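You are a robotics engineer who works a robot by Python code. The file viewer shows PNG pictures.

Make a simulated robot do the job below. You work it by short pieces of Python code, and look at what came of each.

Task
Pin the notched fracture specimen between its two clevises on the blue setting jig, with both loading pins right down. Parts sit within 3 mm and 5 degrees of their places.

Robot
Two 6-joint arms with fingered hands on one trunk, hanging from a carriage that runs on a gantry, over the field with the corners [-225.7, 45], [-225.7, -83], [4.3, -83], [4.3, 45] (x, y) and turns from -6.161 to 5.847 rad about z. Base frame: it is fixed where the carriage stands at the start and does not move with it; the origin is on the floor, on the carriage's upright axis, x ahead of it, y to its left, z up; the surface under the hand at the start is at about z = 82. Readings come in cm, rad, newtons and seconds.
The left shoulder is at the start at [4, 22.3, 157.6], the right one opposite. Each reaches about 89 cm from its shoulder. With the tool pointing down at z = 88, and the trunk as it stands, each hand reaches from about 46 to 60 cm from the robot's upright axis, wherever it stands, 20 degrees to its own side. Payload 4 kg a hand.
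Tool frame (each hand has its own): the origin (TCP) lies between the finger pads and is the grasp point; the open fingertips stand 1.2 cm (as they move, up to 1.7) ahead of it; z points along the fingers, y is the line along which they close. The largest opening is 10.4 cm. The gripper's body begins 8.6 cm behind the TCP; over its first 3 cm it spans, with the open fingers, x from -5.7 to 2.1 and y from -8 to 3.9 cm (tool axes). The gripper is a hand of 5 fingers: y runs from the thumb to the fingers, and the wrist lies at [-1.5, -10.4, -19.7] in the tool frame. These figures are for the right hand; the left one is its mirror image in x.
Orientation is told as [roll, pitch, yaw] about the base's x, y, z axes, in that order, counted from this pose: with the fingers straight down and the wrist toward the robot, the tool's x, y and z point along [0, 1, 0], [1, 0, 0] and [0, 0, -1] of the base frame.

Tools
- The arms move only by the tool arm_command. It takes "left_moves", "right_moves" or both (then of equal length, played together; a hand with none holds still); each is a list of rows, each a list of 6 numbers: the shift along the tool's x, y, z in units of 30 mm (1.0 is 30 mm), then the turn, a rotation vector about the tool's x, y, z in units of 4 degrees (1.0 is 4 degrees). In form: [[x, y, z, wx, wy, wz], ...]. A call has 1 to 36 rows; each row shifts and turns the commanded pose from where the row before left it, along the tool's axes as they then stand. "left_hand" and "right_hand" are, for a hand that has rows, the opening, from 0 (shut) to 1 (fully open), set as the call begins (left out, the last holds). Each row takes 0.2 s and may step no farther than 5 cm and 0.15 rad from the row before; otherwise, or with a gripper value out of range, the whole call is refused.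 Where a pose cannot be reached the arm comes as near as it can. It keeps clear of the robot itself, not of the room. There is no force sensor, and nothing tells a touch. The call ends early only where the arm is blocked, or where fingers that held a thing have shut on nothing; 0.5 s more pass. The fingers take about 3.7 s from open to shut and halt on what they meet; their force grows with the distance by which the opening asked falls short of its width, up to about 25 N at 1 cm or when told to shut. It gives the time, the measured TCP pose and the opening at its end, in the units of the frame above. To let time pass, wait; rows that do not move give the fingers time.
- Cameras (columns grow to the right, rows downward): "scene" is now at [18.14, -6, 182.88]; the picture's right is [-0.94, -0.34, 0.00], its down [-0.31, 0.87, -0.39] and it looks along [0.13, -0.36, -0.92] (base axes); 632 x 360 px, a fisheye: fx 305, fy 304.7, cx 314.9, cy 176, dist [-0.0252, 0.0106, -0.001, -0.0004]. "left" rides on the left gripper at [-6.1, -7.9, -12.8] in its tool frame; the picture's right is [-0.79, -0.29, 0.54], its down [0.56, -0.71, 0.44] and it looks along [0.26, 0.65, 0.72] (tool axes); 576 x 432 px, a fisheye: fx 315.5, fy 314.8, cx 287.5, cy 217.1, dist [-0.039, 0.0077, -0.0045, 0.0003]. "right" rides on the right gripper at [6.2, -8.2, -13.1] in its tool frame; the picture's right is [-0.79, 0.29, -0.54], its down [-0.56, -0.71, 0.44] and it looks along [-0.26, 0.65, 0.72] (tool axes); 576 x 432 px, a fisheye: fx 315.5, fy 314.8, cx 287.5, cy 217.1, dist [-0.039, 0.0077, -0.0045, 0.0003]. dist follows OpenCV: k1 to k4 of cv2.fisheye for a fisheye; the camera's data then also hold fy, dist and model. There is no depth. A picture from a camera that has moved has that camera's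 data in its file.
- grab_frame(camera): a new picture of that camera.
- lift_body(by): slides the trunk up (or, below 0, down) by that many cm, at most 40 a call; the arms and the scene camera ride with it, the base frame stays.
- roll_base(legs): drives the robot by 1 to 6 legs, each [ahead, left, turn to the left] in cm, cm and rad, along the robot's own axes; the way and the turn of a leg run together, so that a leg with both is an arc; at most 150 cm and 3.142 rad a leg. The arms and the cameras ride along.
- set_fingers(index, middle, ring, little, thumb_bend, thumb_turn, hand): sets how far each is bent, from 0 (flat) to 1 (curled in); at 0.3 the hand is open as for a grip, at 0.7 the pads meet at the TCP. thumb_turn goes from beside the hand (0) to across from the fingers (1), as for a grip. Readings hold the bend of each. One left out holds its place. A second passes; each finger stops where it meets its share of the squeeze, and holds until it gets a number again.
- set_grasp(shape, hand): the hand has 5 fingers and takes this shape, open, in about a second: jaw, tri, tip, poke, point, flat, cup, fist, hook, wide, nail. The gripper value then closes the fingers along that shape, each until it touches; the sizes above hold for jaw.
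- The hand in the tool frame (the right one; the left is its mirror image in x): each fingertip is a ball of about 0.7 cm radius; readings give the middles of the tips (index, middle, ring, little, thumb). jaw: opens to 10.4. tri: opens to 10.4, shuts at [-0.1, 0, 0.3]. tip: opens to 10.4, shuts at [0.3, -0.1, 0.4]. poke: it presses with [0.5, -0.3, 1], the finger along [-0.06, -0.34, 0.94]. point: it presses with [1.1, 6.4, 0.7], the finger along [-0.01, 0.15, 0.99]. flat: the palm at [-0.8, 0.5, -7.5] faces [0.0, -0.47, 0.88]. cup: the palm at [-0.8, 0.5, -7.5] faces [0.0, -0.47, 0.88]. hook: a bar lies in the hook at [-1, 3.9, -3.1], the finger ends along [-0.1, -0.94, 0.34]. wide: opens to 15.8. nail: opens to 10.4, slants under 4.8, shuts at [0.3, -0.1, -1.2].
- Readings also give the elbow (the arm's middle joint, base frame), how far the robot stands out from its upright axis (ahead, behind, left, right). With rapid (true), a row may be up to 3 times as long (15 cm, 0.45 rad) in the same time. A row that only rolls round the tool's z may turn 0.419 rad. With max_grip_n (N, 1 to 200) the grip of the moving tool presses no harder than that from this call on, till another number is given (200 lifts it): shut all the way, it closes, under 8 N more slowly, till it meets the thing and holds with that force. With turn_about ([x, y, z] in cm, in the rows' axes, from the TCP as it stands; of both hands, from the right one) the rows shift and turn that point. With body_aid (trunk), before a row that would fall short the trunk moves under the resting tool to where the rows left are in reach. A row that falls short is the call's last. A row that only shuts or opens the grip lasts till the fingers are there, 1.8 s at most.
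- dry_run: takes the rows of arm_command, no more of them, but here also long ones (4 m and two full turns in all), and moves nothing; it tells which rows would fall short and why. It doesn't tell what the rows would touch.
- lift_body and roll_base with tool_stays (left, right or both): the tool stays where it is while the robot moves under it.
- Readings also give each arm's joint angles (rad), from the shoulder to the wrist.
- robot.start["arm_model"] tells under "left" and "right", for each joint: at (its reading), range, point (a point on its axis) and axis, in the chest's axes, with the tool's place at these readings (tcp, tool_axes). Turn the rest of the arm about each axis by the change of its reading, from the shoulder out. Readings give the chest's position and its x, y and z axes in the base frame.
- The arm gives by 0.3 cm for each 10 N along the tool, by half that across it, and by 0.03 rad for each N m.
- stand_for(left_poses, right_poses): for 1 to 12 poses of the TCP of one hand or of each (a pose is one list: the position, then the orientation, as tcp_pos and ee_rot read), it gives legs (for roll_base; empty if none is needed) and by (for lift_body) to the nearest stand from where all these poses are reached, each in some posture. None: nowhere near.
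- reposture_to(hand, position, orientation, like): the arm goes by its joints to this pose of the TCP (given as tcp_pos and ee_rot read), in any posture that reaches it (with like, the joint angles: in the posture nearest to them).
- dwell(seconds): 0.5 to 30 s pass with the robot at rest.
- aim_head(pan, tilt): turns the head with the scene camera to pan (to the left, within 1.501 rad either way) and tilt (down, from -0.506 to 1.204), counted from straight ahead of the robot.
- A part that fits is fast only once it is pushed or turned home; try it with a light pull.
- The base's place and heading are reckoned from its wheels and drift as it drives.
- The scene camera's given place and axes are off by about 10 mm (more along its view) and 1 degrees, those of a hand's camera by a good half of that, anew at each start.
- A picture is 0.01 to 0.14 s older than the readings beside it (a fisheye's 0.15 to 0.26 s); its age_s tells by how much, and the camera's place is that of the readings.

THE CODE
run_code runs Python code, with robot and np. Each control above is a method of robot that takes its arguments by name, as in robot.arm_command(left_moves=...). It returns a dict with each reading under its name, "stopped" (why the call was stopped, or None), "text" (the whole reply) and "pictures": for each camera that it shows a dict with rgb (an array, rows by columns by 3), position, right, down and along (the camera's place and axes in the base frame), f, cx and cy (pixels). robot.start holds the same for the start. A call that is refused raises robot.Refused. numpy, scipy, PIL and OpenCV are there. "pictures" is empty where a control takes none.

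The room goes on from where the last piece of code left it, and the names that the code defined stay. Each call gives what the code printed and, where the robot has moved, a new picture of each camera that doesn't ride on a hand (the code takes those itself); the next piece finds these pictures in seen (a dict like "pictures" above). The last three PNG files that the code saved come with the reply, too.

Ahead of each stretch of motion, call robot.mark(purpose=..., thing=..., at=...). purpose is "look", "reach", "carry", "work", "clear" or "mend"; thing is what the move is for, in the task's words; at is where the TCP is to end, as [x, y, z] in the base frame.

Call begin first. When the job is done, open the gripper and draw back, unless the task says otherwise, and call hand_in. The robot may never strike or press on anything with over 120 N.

Request:
begin()

```text
The code runs in /workdir/runs/start0.
time: 0.0
left_tcp_pos: [61.84, -8.3, 102.61]
left_ee_rot: [0.0, 0.002, 0.0]
left_finger_gap: 10.37
left_shape: jaw
left_bend: [0.3, 0.3, 0.3, 0.3, 0.3, 0.98]
left_fingertips: [[-1.09, 5.9, 0.37], [0.95, 5.99, 0.36], [3.08, 5.84, -0.01], [5.51, 5.49, -1.78], [-0.07, -5.9, 0.2]]
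left_joint angles: [0.984, -0.389, 0.0, 0.04, 2.368, 0.539, -2.309]
left_elbow: [32.35, 9.36, 142.73]
right_tcp_pos: [29.75, -42.1, 110.28]
right_ee_rot: [-0.001, -0.001, 0.001]
right_finger_gap: 10.38
right_shape: jaw
right_bend: [0.3, 0.3, 0.3, 0.3, 0.3, 0.98]
right_fingertips: [[1.1, 5.74, 0.33], [-0.98, 5.86, 0.43], [-3.14, 5.85, -0.05], [-5.45, 5.47, -1.77], [-0.07, -5.86, 0.2]]
right_joint angles: [-0.887, 1.031, 0.0, 2.122, 0.061, -0.572, 0.979]
right_elbow: [-8.0, -51.68, 144.22]
trunk travel left (down, up): [-74.9, 5.1]
robot x, y, heading: [-0.21, -0.0, -0.001]
stands out: [69.4, 15.3, 29.5, 59.9]
chest position: [0.08, -0.07, 157.54]
chest axes: [[1.0, 0.0, 0.0], [0.0, 1.0, 0.0], [0.0, 0.0, 1.0]]
head pan, tilt: [-1.229, 1.173]
at 0 s; pictures: scene
```

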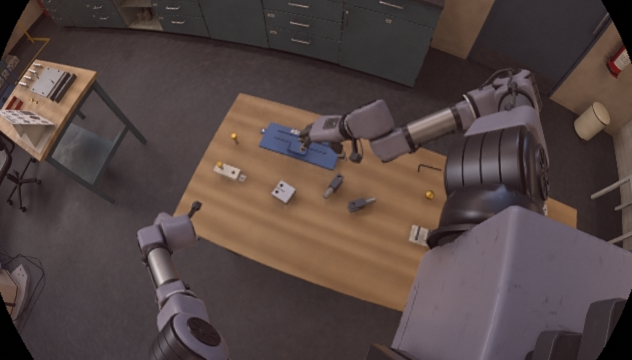

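```python
from PIL import Image
import cv2
print(robot.start.keys())
print(robot.start['arm_model'])
def save(p,name,s=2,crop=None):
    im=Image.fromarray(p['rgb'])
    if crop: im=im.crop(crop)
    im=im.resize((int(im.width*s),int(im.height*s)),Image.LANCZOS); im.save(name)
r=robot.grab_frame(camera='scene'); print(r.keys()); ps=r['pictures']['scene']
print({k:v for k,v in ps.items() if k!='rgb'})
pr=robot.grab_frame(camera='right')['pictures']['right']
pl=robot.grab_frame(camera='left')['pictures']['left']
save(ps,'s.png',5,(190,90,470,270)); save(pr,'r.png'); save(pl,'l.png')
```

```text
dict_keys(['stopped', 'text', 'time', 'left_tcp_pos', 'left_ee_rot', 'left_finger_gap', 'left_shape', 'left_bend', 'left_fingertips', 'left_joint angles', 'left_elbow', 'right_tcp_pos', 'right_ee_rot', 'right_finger_gap', 'right_shape', 'right_bend', 'right_fingertips', 'right_joint angles', 'right_elbow', 'trunk travel left (down, up)', 'robot x, y, heading', 'stands out', 'chest position', 'chest axes', 'head pan, tilt', 'pictures', 'arm_model'])
{'left': {'at': [0.98471, -0.38903, 0.0, 0.03997, 2.36928, 0.53948, -2.30977], 'range': [[-1.15192, 2.96706], [-0.40143, 2.56563], [0.0, 0.0], [0.03491, 2.51327], [-2.86234, 2.86234], [-2.00713, 2.00713], [-3.00197, 3.00197]], 'point': [[4.0, 15.24, 0.0], [4.0, 22.3, 0.0], [11.96, 18.38, -5.28], [32.2, 9.25, -15.09], [38.45, 5.46, -22.4], [51.4, -6.71, -35.22], [54.71, -6.71, -39.62]], 'axis': [[0.0, -1.0, 0.0], [0.5532, 0.0, 0.8331], [0.0, 0.0, 0.0], [-0.3159, -0.9253, 0.2098], [-0.7924, 0.3789, 0.4781], [0.5905, 0.6734, 0.4449], [-0.6011, -0.001, 0.7992]], 'slides': [False, False, False, False, False, False, False], 'tcp': [61.83, -8.19, -54.96], 'tool_axes': [[-0.0005, 1.0, 0.0008], [1.0, 0.0005, -0.0009], [-0.0009, 0.0008, -1.0]]}, 'right':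 {'at': [-0.8868, 1.03097, 0.0, 2.12267, 0.06039, -0.57229, 0.98], 'range': [[-1.15192, 2.96706], [-0.40143, 2.56563], [0.0, 0.0], [0.03491, 2.51327], [-2.86234, 2.86234], [-2.00713, 2.00713], [-3.00197, 3.00197]], 'point': [[4.0, -15.23, 0.0], [4.0, -22.3, 0.0], [-0.11, -31.16, -3.35], [-7.8, -51.82, -13.52], [-0.44, -49.58, -20.43], [19.4, -43.62, -27.59], [22.71, -43.62, -31.98]], 'axis': [[0.0, -1.0, 0.0], [-0.6319, 0.0, 0.7751], [0.0, 0.0, 0.0], [0.6649, -0.5139, 0.542], [0.7469, 0.4498, -0.4897], [0.6632, -0.5571, 0.4998], [0.6019, 0.0, -0.7986]], 'slides': [False, False, False, False, False, False, False], 'tcp': [29.85, -42.12, -47.31], 'tool_axes': [[0.0, 1.0, 0.0001], [1.0, 0.0, 0.0001], [0.0001, 0.0001, -1.0]]}}
dict_keys(['stopped', 'text', 'taken', 'pictures'])
{'position': array([ 18.14,  -6.  , 182.88]), 'right': array([-0.9418, -0.3362,  0.    ]), 'down': array([-0.31  ,  0.8683, -0.3873]), 'along': array([ 0.1302, -0.3647, -0.922 ]), 'f': 305.0, 'cx': 314.9, 'cy': 176.0, 'fy': 304.7, 'dist': array([-0.0252,  0.0106, -0.001 , -0.0004]), 'model': 'fisheye', 'age_s': 0.213}
at 0 s; pictures: s.png, r.png, l.png
```

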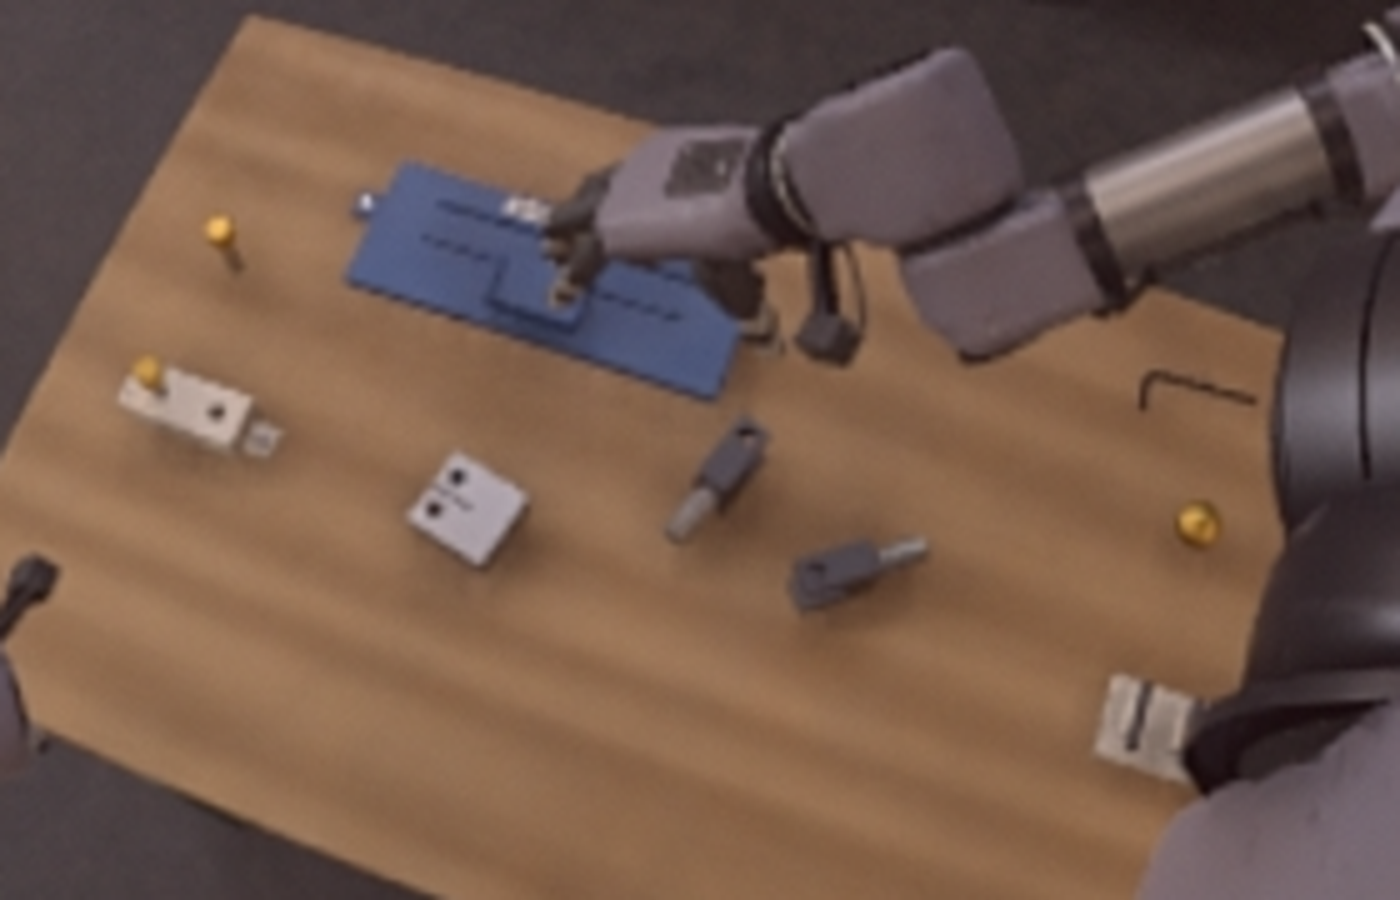

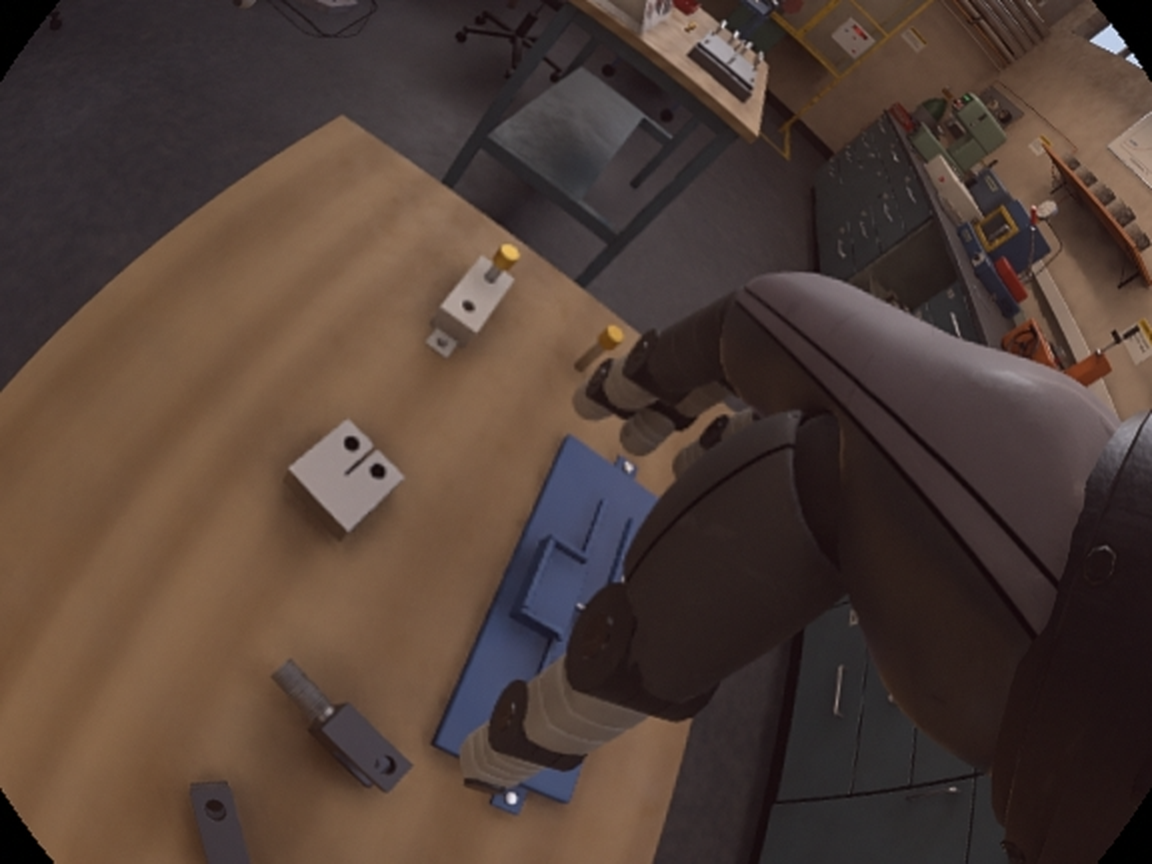

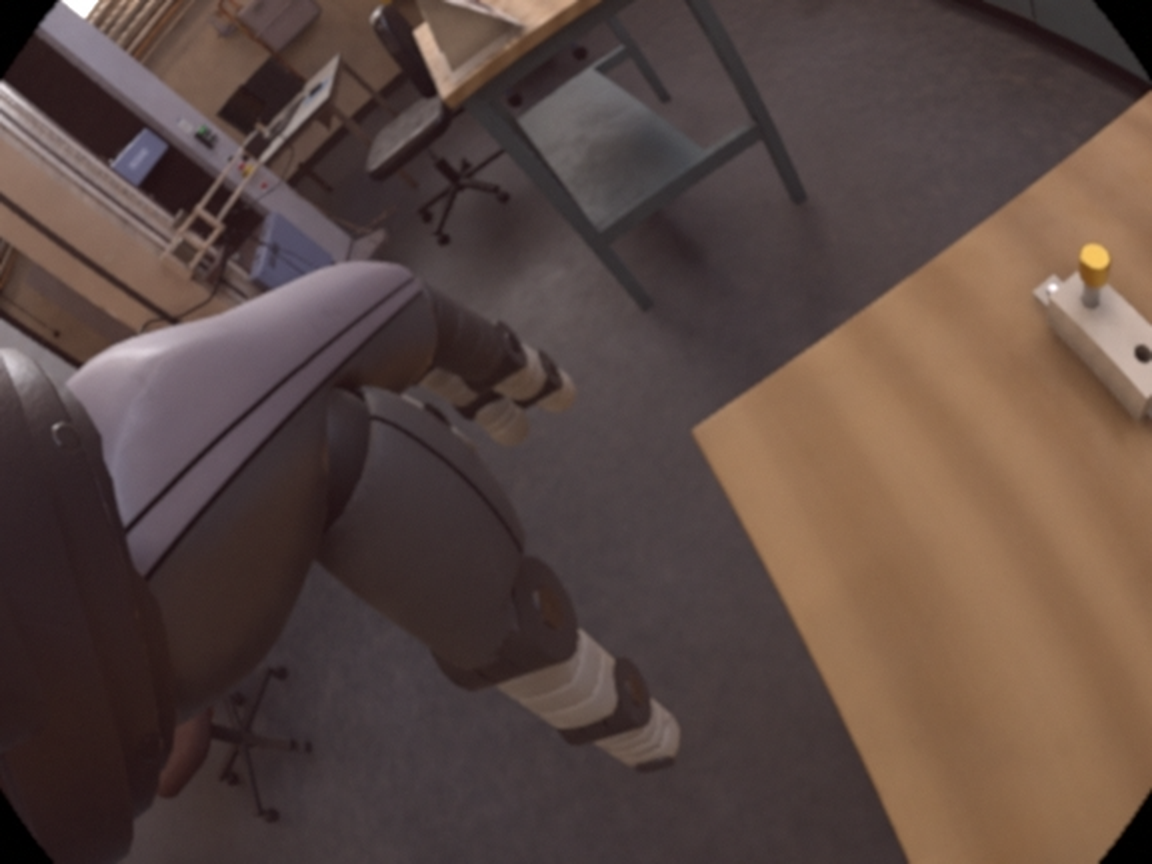

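```python
from scipy.spatial.transform import Rotation as Rot
from PIL import ImageDraw
def grab(cam,n=6):
    ps=[robot.grab_frame(camera=cam)['pictures'][cam] for _ in range(n)]
    p=dict(ps[-1]); p['rgb']=np.clip(np.mean([q['rgb'].astype(float) for q in ps],0)+.5,0,255).astype(np.uint8); return p
def camR(p):
    M=np.stack([p['right'],p['down'],p['along']],1); u,s,vt=np.linalg.svd(M); return u@vt
def proj(p,P):
    P=np.asarray(P,float); Q=(P-p['position'])@camR(p)
    r=np.hypot(Q[...,0],Q[...,1])+1e-12; th=np.arctan2(r,Q[...,2]); k=p['dist']
    td=th*(1+k[0]*th**2+k[1]*th**4+k[2]*th**6+k[3]*th**8)
    return np.stack([p['cx']+p['f']*td*Q[...,0]/r,p['cy']+p['fy']*td*Q[...,1]/r],-1)
def ray(p,uv):
    x=(uv[0]-p['cx'])/p['f']; y=(uv[1]-p['cy'])/p['fy']; td=np.hypot(x,y)+1e-12; th=td; k=p['dist']
    for _ in range(30): th=td/(1+k[0]*th**2+k[1]*th**4+k[2]*th**6+k[3]*th**8)
    return camR(p)@np.array([np.sin(th)*x/td,np.sin(th)*y/td,np.cos(th)])
def onz(p,uv,z):
    d=ray(p,uv); return p['position']+d*(z-p['position'][2])/d[2]
def tri(obs):
    A=np.zeros((3,3)); b=np.zeros(3)
    for p,uv in obs:
        d=ray(p,uv); M=np.eye(3)-np.outer(d,d); A+=M; b+=M@p['position']
    X=np.linalg.solve(A,b); return X,[np.round(proj(p,X)-uv,1) for p,uv in obs]
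def ortho(p,z,x0,x1,y0,y1,s=20,name=None,grid=5,gain=1.0):
    # image: right=+x, up=+y
    xs=x0+(np.arange(int((x1-x0)*s))+.5)/s; ys=y1-(np.arange(int((y1-y0)*s))+.5)/s
    X,Y=np.meshgrid(xs,ys); uv=proj(p,np.stack([X,Y,np.full_like(X,z)],-1)).astype(np.float32)
    a=cv2.remap(p['rgb'],uv[...,0],uv[...,1],cv2.INTER_CUBIC)
    a=np.clip(a*gain,0,255).astype(np.uint8)
    im=Image.fromarray(a); d=ImageDraw.Draw(im)
    if grid:
        for x in np.arange(np.ceil(x0/grid)*grid,x1,grid):
            d.text(((x-x0)*s+2,0),'%g'%x,fill='yellow')
            for y in np.arange(np.ceil(y0/grid)*grid,y1,grid):
                u,v=(x-x0)*s,(y1-y)*s; d.line([u-3,v,u+3,v],fill='lime'); d.line([u,v-3,u,v+3],fill='lime')
        for y in np.arange(np.ceil(y0/grid)*grid,y1,grid): d.text((0,(y1-y)*s),'%g'%y,fill='yellow')
    if name: im.save(name)
    return im
def zoom(p,box,s,name,gain=1.0,pts=None,step=10,lines=None):
    x0,y0,x1,y1=box
    a=np.clip(p['rgb'].astype(float)*gain,0,255).astype(np.uint8)
    im=Image.fromarray(a).crop(box).resize(((x1-x0)*s,(y1-y0)*s),Image.BICUBIC); d=ImageDraw.Draw(im)
    f=lambda u,v:((u-x0+.5)*s,(v-y0+.5)*s)
    for u in range(-(-x0//step)*step,x1,step):
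        U,_=f(u,0); d.line([U,0,U,6],fill='yellow'); d.text((U+2,6),str(u),fill='yellow')
        for v in range(-(-y0//step)*step,y1,step):
            U,V=f(u,v); d.rectangle([U-.5,V-.5,U+.5,V+.5],fill='lime')
    for v in range(-(-y0//step)*step,y1,step):
        _,V=f(0,v); d.line([0,V,6,V],fill='yellow'); d.text((8,V-5),str(v),fill='yellow')
    if pts is not None:
        for u,v in pts:
            U,V=f(u,v); d.line([U-4,V,U+4,V],fill='red'); d.line([U,V-4,U,V+4],fill='red')
    if lines is not None:
        for L in lines: d.line([f(*q) for q in L],fill='red')
    if name: im.save(name)
    return im
S0=grab('scene',10); R0=grab('right',10); L0=grab('left',10)
ortho(S0,82,-20,70,-70,-10,15,'s.png'); ortho(R0,82,5,70,-70,-20,20,'r.png')
zoom(R0,(200,200,350,420),6,'z.png',1.5)
```

```text
at 0 s; pictures: s.png, r.png, z.png
```

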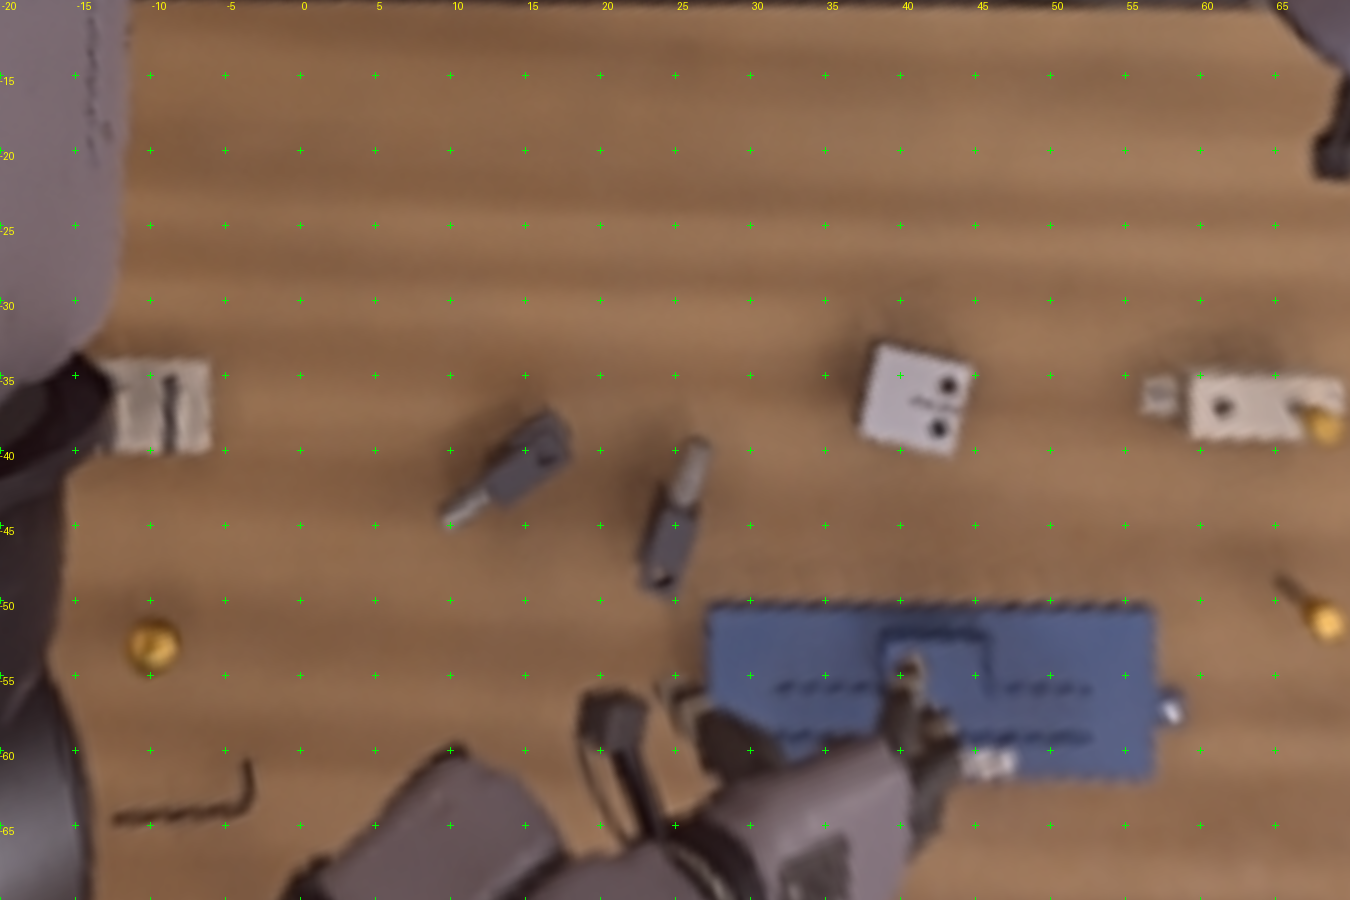

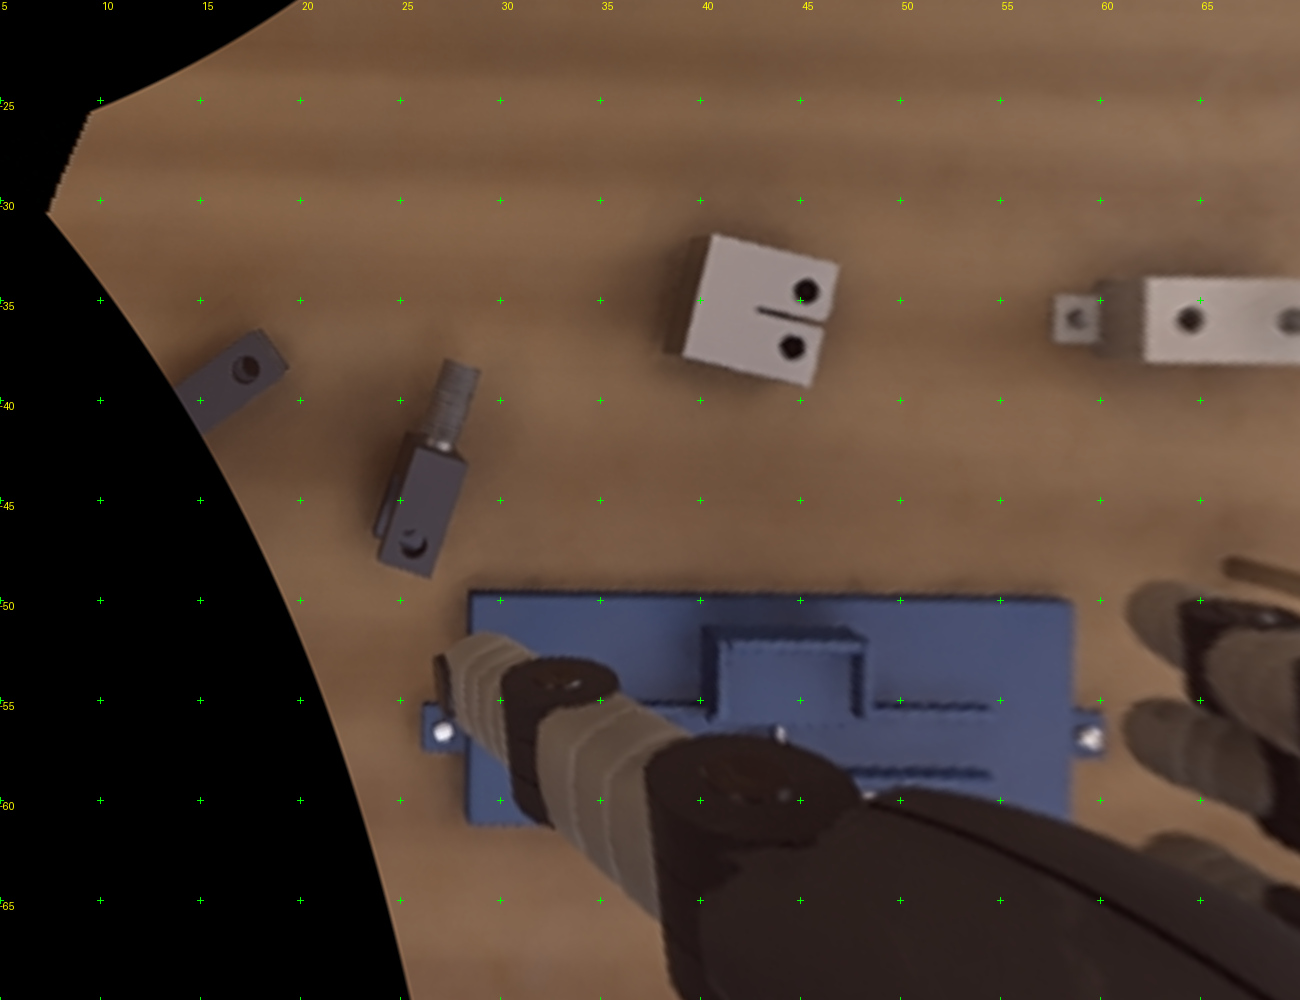

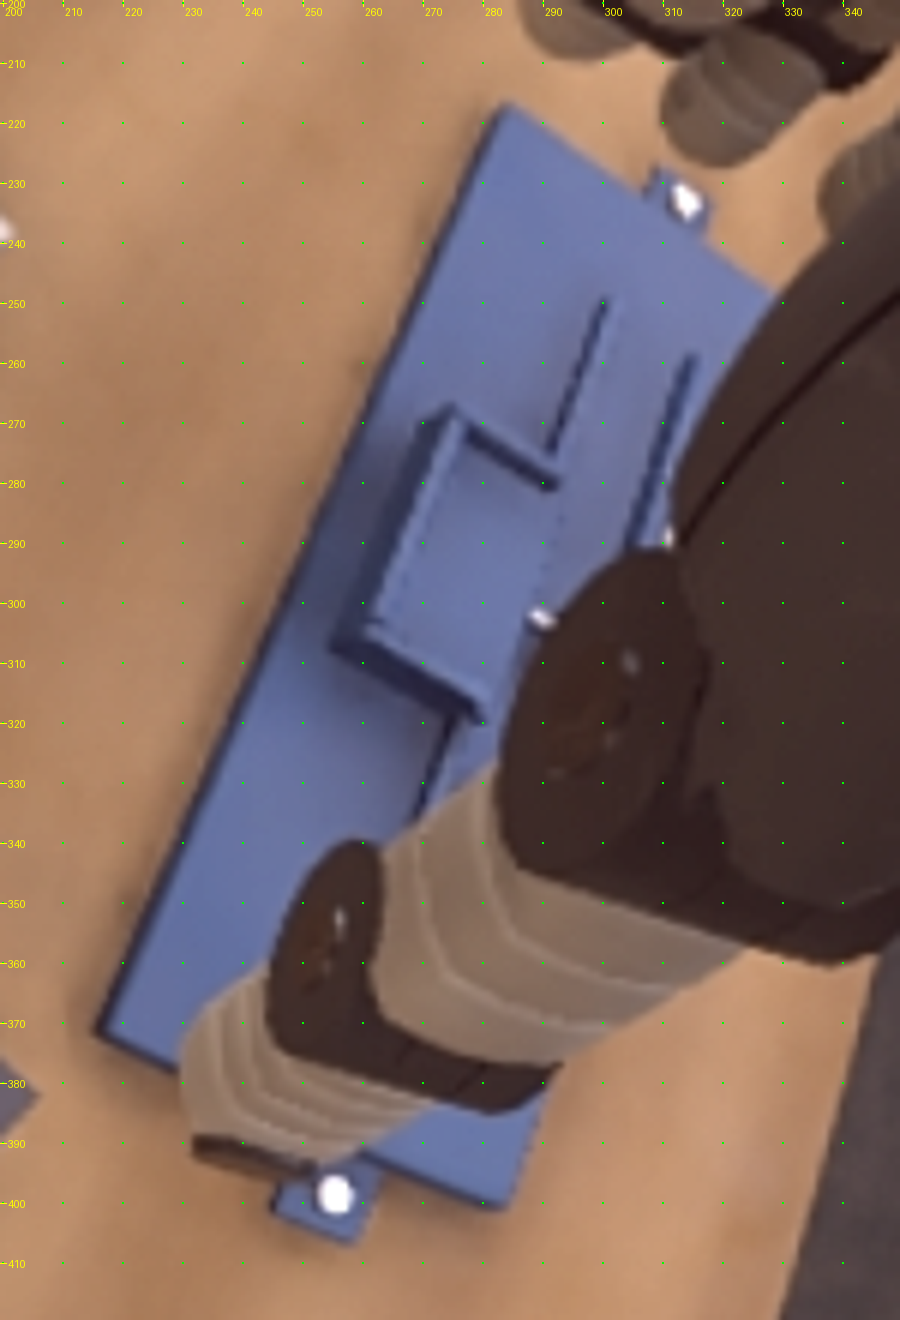

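```python
zoom(R0,(200,110,330,200),10,'a.png',1.4)
zoom(R0,(80,310,220,432),9,'b.png',1.7)
zoom(L0,(500,110,576,220),9,'c.png',1.3)
```

```text
at 0 s; pictures: a.png, b.png, c.png
```

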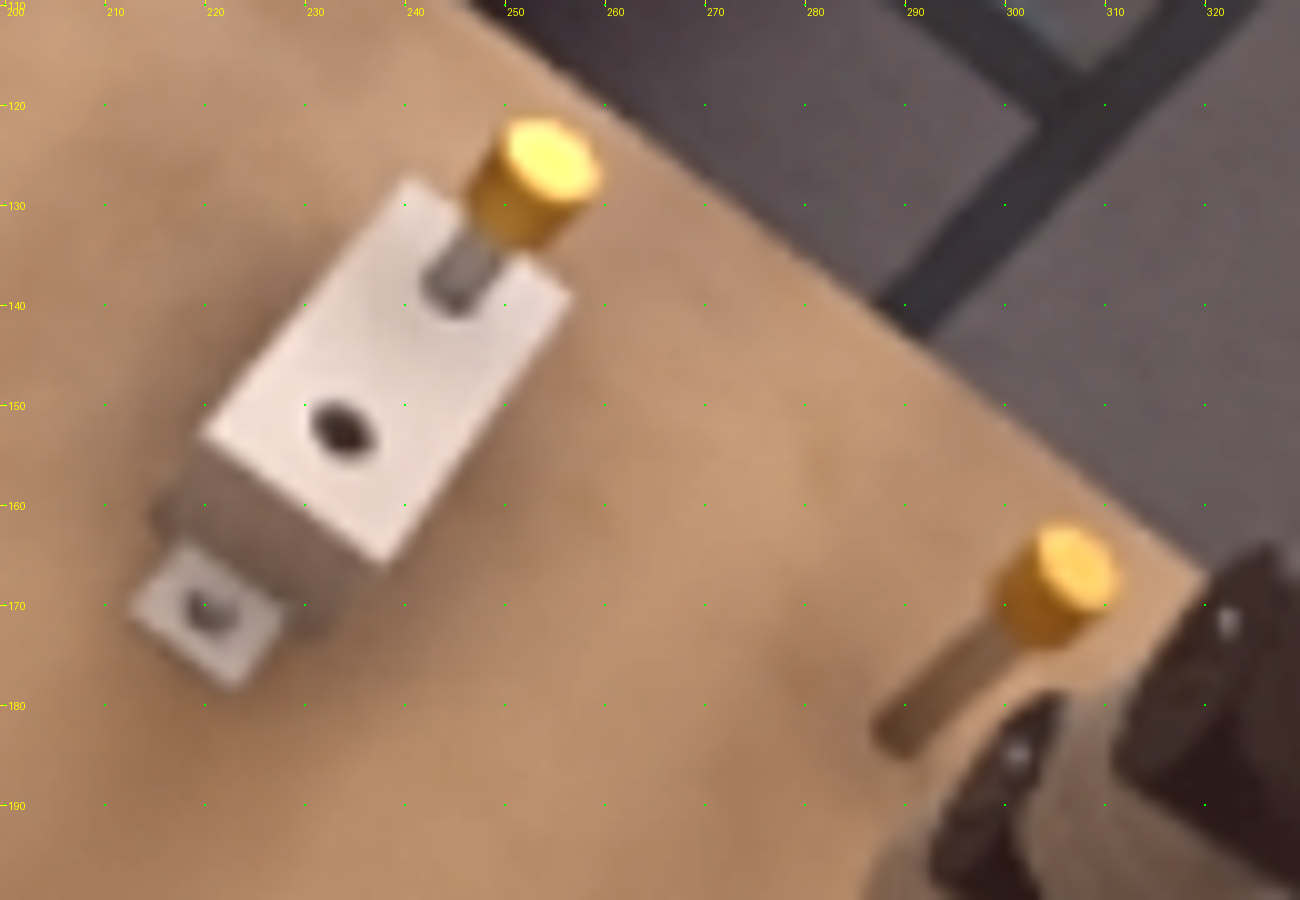

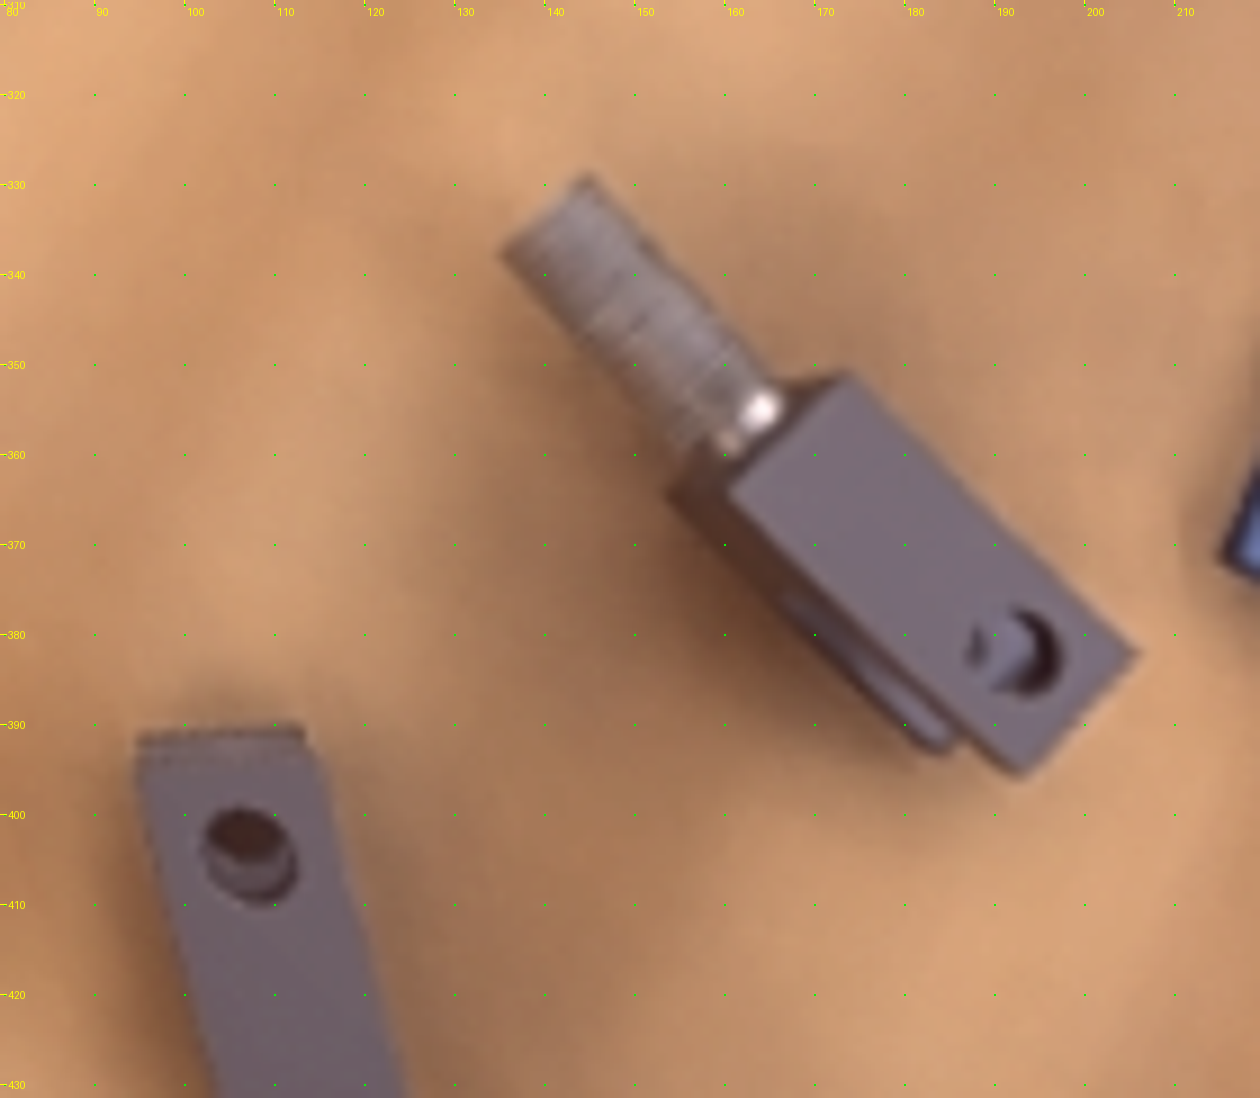

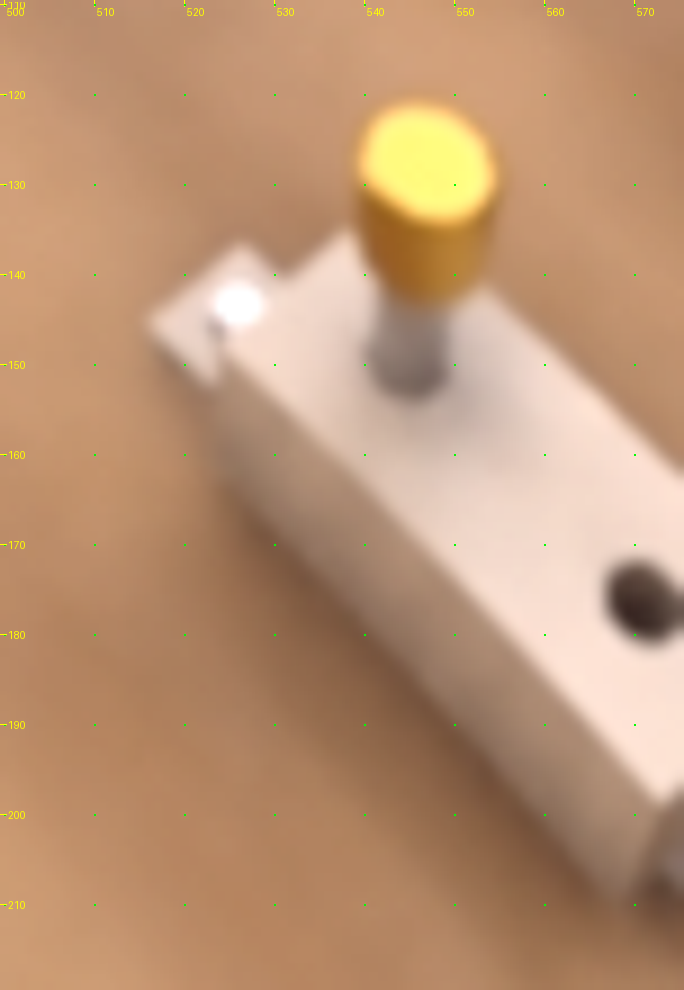

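```python
zoom(R0,(135,200,215,280),12,'a.png',1.3)
zoom(S0,(205,120,385,225),8,'b.png',1.3)
AM=robot.start['arm_model']
def fk(h,q):
    m=AM[h]; R=np.eye(3); t=np.zeros(3); pts=[]
    for i in range(7):
        a=np.array(m['axis'][i]); p=np.array(m['point'][i]); pts.append(R@p+t)
        if not a.any(): continue
        Ri=Rot.from_rotvec(a/np.linalg.norm(a)*(q[i]-m['at'][i])).as_matrix()
        t=R@(p-Ri@p)+t; R=R@Ri
    return R@np.array(m['tcp'])+t, R@np.array(m['tool_axes']).T, pts
R0T=np.array([[0,1,0],[1,0,0],[0,0,-1.]]).T
def rpy2R(e): return Rot.from_euler('xyz',e).as_matrix()@R0T
def R2rpy(R): return Rot.from_matrix(R@R0T.T).as_euler('xyz')
from scipy.optimize import least_squares
IDX=[0,1,3,4,5,6]
def ik(h,P,R,q0):
    m=AM[h]; lo=np.array(m['range'])[IDX,0]; hi=np.array(m['range'])[IDX,1]
    def f(x):
        q=np.zeros(7); q[IDX]=x; p,r,_=fk(h,q)
        return np.r_[p-P,20*Rot.from_matrix(r@R.T).as_rotvec()]
    s=least_squares(f,np.clip(np.array(q0)[IDX],lo+1e-3,hi-1e-3),bounds=(lo,hi),max_nfev=40)
    q=np.zeros(7); q[IDX]=s.x
    return q,np.linalg.norm(s.fun),np.min(np.r_[s.x-lo,hi-s.x])
print(tri([(R0,(254.7,125.5)),(L0,(547,127.5))]))
print(tri([(R0,(233.8,152.7)),(L0,(571,176.5))]))
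print(tri([(R0,(219.5,153)),(L0,(572.8,199))]))
print(R0['position'],L0['position'])
print(robot.grab_frame(camera='right')['text'])
```

```text
(array([ 68.26598227, -36.02271899,  87.05267826]), [array([-0.9,  0.3]), array([-0. , -1.6])])
(array([ 63.29540831, -35.94297254,  83.04807061]), [array([-0.6,  0.2]), array([ 0.1, -1. ])])
(array([ 61.17450895, -33.89174835,  83.03151606]), [array([-0.4,  0.1]), array([ 0.1, -0.7])])
[ 21.55 -35.88 123.49] [ 53.91 -14.25 115.33]
taken
at 0 s; pictures: a.png, b.png
```

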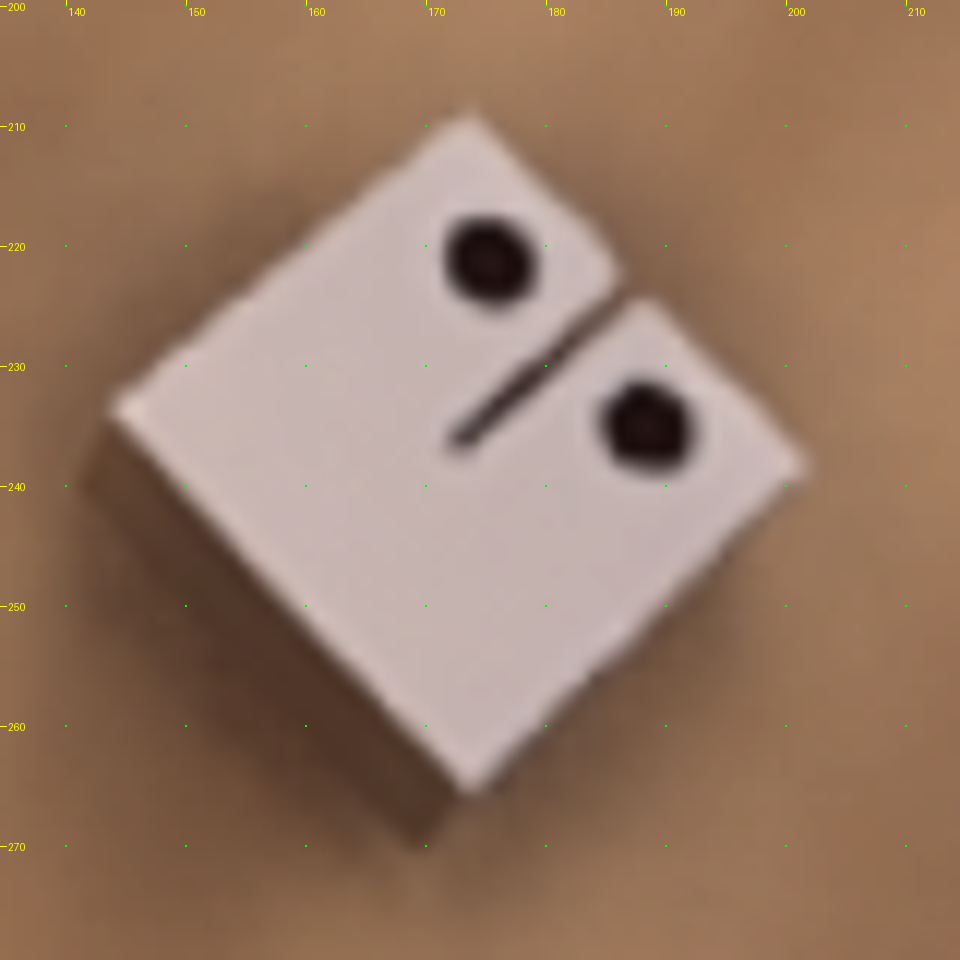

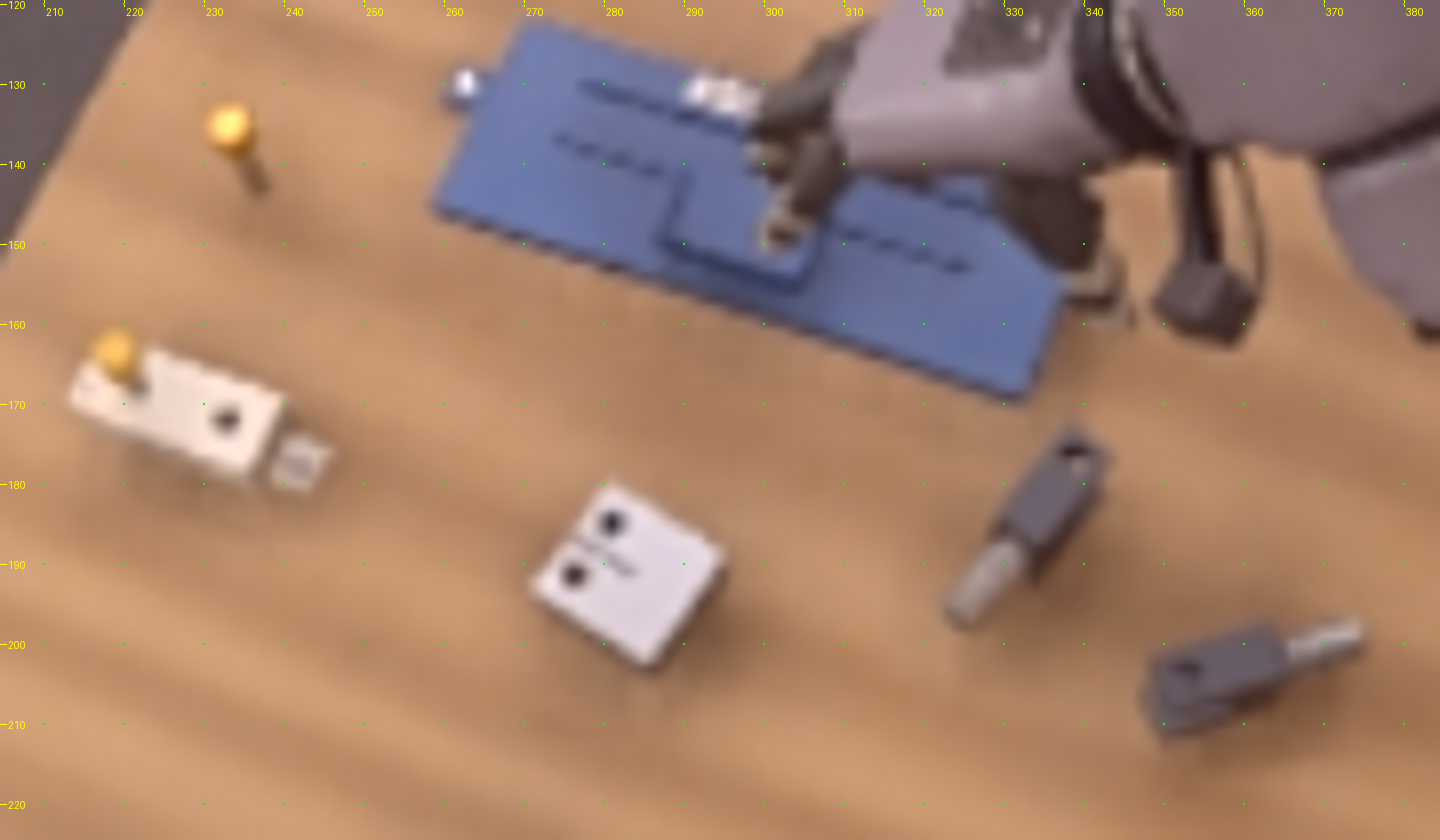

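```python
import time
d2r=np.pi/180
def Rz(a): return Rot.from_euler('z',a).as_matrix()
# fast FK/IK
def mk(h):
    m=AM[h]; A=[np.array(m['axis'][i])/np.linalg.norm(m['axis'][i]) for i in IDX]; Pn=[np.array(m['point'][i]) for i in IDX]
    K=[np.array([[0,-a[2],a[1]],[a[2],0,-a[0]],[-a[1],a[0],0]]) for a in A]
    return dict(A=A,P=Pn,K=K,K2=[k@k for k in K],at=np.array(m['at'])[IDX],lo=np.array(m['range'])[IDX,0],hi=np.array(m['range'])[IDX,1],tcp=np.array(m['tcp']),T=np.array(m['tool_axes']).T)
KM={h:mk(h) for h in AM}; I3=np.eye(3)
def fkJ(h,x):
    m=KM[h]; R=I3; t=np.zeros(3); ax=[]; ps=[]
    for i in range(6):
        ax.append(R@m['A'][i]); ps.append(R@m['P'][i]+t); d=x[i]-m['at'][i]
        Ri=I3+np.sin(d)*m['K'][i]+(1-np.cos(d))*m['K2'][i]
        t=R@(m['P'][i]-Ri@m['P'][i])+t; R=R@Ri
    p=R@m['tcp']+t; ax=np.array(ax); ps=np.array(ps)
    return p,R@m['T'],np.vstack([np.cross(ax,p-ps).T,20*ax.T]),ps
def ik(h,P,R,x0,n=30):
    m=KM[h]; x=np.array(x0,float)
    for _ in range(n):
        p,r,J,_=fkJ(h,x); e=np.r_[P-p,20*cv2.Rodrigues(R@r.T)[0].ravel()]
        if np.linalg.norm(e)<.02: break
        dx=np.linalg.solve(J.T@J+1*np.eye(6),J.T@e); dx*=min(1,.4/abs(dx).max()); x=np.clip(x+dx,m['lo'],m['hi'])
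    return x,np.linalg.norm(e),np.min(np.r_[x-m['lo'],m['hi']-x]),np.linalg.svd(J)[1][-1]
def ikw(h,st,P,yaw,x0=None):
    Rb=Rz(st[2]); c=np.array([st[0],st[1],157.54+st[3]])
    return ik(h,Rb.T@(np.array(P)-c),Rb.T@rpy2R([0,0,yaw*d2r]),KM[h]['at'] if x0 is None else x0)
need=[((42.5,-35.5),-13),((44.5,-55.5),-90),((26,-44),-17),((55,-57),-90),((15,-40),-53),((35,-57),-90)]
pins=[((68.3,-36),None),((68.5,-49),None)]
for dz in [0,-10,-20,-30]:
    print(dz)
    for (xy,yaw) in need+[((68.3,-36),0),((68.3,-36),-45),((68.5,-49),0),((68.5,-49),-45)]:
        print('  ',xy,yaw,[ (np.round(x,2),round(e,1),round(mg,2),round(sv,1)) for x,e,mg,sv in [ikw('right',(0,0,0,dz),[*xy,z],yaw) for z in (82,)]])
```

```text
0
   (42.5, -35.5) -13 [(array([ 0.13,  0.11,  0.64, -0.29, -0.15,  0.52]), np.float64(0.0), np.float64(0.51), np.float64(1.1))]
   (44.5, -55.5) -90 [(array([ 0.75,  0.3 ,  0.03, -1.26, -0.43,  2.57]), np.float64(29.5), np.float64(0.0), np.float64(0.3))]
   (26, -44) -17 [(array([-0.3 ,  0.27,  0.97, -0.17, -0.07,  0.62]), np.float64(0.0), np.float64(0.67), np.float64(0.5))]
   (55, -57) -90 [(array([ 0.45,  0.21,  0.43, -0.34, -0.76,  1.62]), np.float64(14.1), np.float64(0.4), np.float64(0.6))]
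   (15, -40) -53 [(array([-0.53,  0.17,  1.04, -1.22, -0.42,  2.15]), np.float64(0.0), np.float64(0.57), np.float64(3.2))]
   (35, -57) -90 [(array([ 0.51,  0.32,  0.03, -1.08, -0.4 ,  2.45]), np.float64(14.5), np.float64(0.0), np.float64(0.2))]
   (68.3, -36) 0 [(array([ 0.52,  0.1 ,  0.51,  0.05, -0.35, -0.02]), np.float64(12.9), np.float64(0.47), np.float64(1.0))]
   (68.3, -36) -45 [(array([ 1.01,  0.16,  0.03, -2.25, -0.34,  2.86]), np.float64(43.0), np.float64(0.0), np.float64(0.1))]
   (68.5, -49) 0 [(array([ 0.66,  0.23,  0.27,  0.44, -0.15, -0.39]), np.float64(15.9), np.float64(0.24), np.float64(0.5))]
   (68.5, -49) -45 [(array([ 0.55,  0.14,  0.43, -0.11, -0.44,  0.7 ]), np.float64(18.1), np.float64(0.4), np.float64(1.0))]
-10
   (42.5, -35.5) -13 [(array([-0.1 ,  0.14,  1.34, -0.06, -0.62,  0.32]), np.float64(0.0), np.float64(0.54), np.float64(6.4))]
   (44.5, -55.5) -90 [(array([ 0.41,  0.29,  0.5 , -0.49, -0.91,  1.77]), np.float64(0.0), np.float64(0.47), np.float64(4.2))]
   (26, -44) -17 [(array([-0.55,  0.38,  1.54, -0.05, -0.4 ,  0.64]), np.float64(0.0), np.float64(0.6), np.float64(4.5))]
   (55, -57) -90 [(array([ 0.55,  0.26,  0.43, -0.42, -0.88,  1.64]), np.float64(6.4), np.float64(0.4), np.float64(0.5))]
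   (15, -40) -53 [(array([-0.75,  0.18,  1.6 , -0.76, -0.64,  1.65]), np.float64(0.0), np.float64(0.4), np.float64(5.1))]
   (35, -57) -90 [(array([ 0.03,  0.37,  0.99, -0.32, -1.04,  1.73]), np.float64(0.0), np.float64(0.77), np.float64(8.6))]
   (68.3, -36) 0 [(array([ 0.59,  0.12,  0.56,  0.13, -0.48, -0.09]), np.float64(6.0), np.float64(0.52), np.float64(0.6))]
   (68.3, -36) -45 [(array([ 1.03,  0.11,  0.03, -1.62, -0.34,  2.24]), np.float64(32.1), np.float64(0.0), np.float64(0.3))]
   (68.5, -49) 0 [(array([ 0.67,  0.27,  0.44,  0.32, -0.49, -0.27]), np.float64(9.9), np.float64(0.41), np.float64(2.0))]
   (68.5, -49) -45 [(array([ 0.64,  0.17,  0.43, -0.18, -0.54,  0.76]), np.float64(11.2), np.float64(0.4), np.float64(0.9))]
-20
   (42.5, -35.5) -13 [(array([-0.18,  0.19,  1.75, -0.  , -0.94,  0.32]), np.float64(0.0), np.float64(0.6), np.float64(9.2))]
   (44.5, -55.5) -90 [(array([ 0.21,  0.36,  1.14, -0.3 , -1.32,  1.57]), np.float64(0.0), np.float64(0.68), np.float64(9.5))]
   (26, -44) -17 [(array([-0.75,  0.6 ,  1.92, -0.07, -0.61,  0.89]), np.float64(0.0), np.float64(0.4), np.float64(6.3))]
   (55, -57) -90 [(array([ 0.85,  0.3 ,  0.08, -0.57, -0.88,  1.71]), np.float64(0.1), np.float64(0.05), np.float64(0.0))]
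   (15, -40) -53 [(array([-0.92,  0.25,  2.02, -0.57, -0.88,  1.48]), np.float64(0.0), np.float64(0.23), np.float64(7.0))]
   (35, -57) -90 [(array([-0.12,  0.49,  1.46, -0.16, -1.37,  1.66]), np.float64(0.0), np.float64(0.64), np.float64(9.9))]
   (68.3, -36) 0 [(array([ 0.93,  0.14,  0.17,  0.29, -0.47, -0.3 ]), np.float64(0.3), np.float64(0.13), np.float64(0.7))]
   (68.3, -36) -45 [(array([ 0.88,  0.04,  0.1 , -0.75, -0.59,  1.31]), np.float64(1.0), np.float64(0.06), np.float64(0.1))]
   (68.5, -49) 0 [(array([ 0.77,  0.32,  0.49,  0.45, -0.67, -0.4 ]), np.float64(4.5), np.float64(0.46), np.float64(1.9))]
   (68.5, -49) -45 [(array([ 0.75,  0.2 ,  0.43, -0.27, -0.67,  0.81]), np.float64(4.6), np.float64(0.4), np.float64(0.7))]
-30
   (42.5, -35.5) -13 [(array([-0.17,  0.28,  2.05,  0.06, -1.25,  0.36]), np.float64(0.0), np.float64(0.46), np.float64(8.2))]
   (44.5, -55.5) -90 [(array([ 0.18,  0.45,  1.47, -0.2 , -1.62,  1.48]), np.float64(0.0), np.float64(0.39), np.float64(9.4))]
   (26, -44) -17 [(array([-1.06,  1.11,  2.18, -0.29, -0.7 ,  1.59]), np.float64(4.2), np.float64(0.1), np.float64(0.8))]
   (55, -57) -90 [(array([ 0.59,  0.35,  0.89, -0.35, -1.4 ,  1.43]), np.float64(0.0), np.float64(0.61), np.float64(7.3))]
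   (15, -40) -53 [(array([-1.09,  0.44,  2.37, -0.48, -1.13,  1.52]), np.float64(0.0), np.float64(0.06), np.float64(4.5))]
   (35, -57) -90 [(array([-0.19,  0.69,  1.8 ,  0.03, -1.64,  1.69]), np.float64(0.0), np.float64(0.36), np.float64(6.7))]
   (68.3, -36) 0 [(array([ 0.67,  0.17,  0.96,  0.2 , -1.  , -0.11]), np.float64(0.0), np.float64(0.57), np.float64(8.2))]
   (68.3, -36) -45 [(array([ 0.73,  0.03,  0.77, -0.47, -1.06,  0.91]), np.float64(0.0), np.float64(0.43), np.float64(6.9))]
   (68.5, -49) 0 [(array([ 0.99,  0.36,  0.36,  0.49, -0.78, -0.49]), np.float64(0.0), np.float64(0.33), np.float64(0.9))]
   (68.5, -49) -45 [(array([ 0.9 ,  0.23,  0.43, -0.3 , -0.83,  0.79]), np.float64(0.0), np.float64(0.4), np.float64(3.1))]
at 0 s; pictures: none, as the robot has not moved
```

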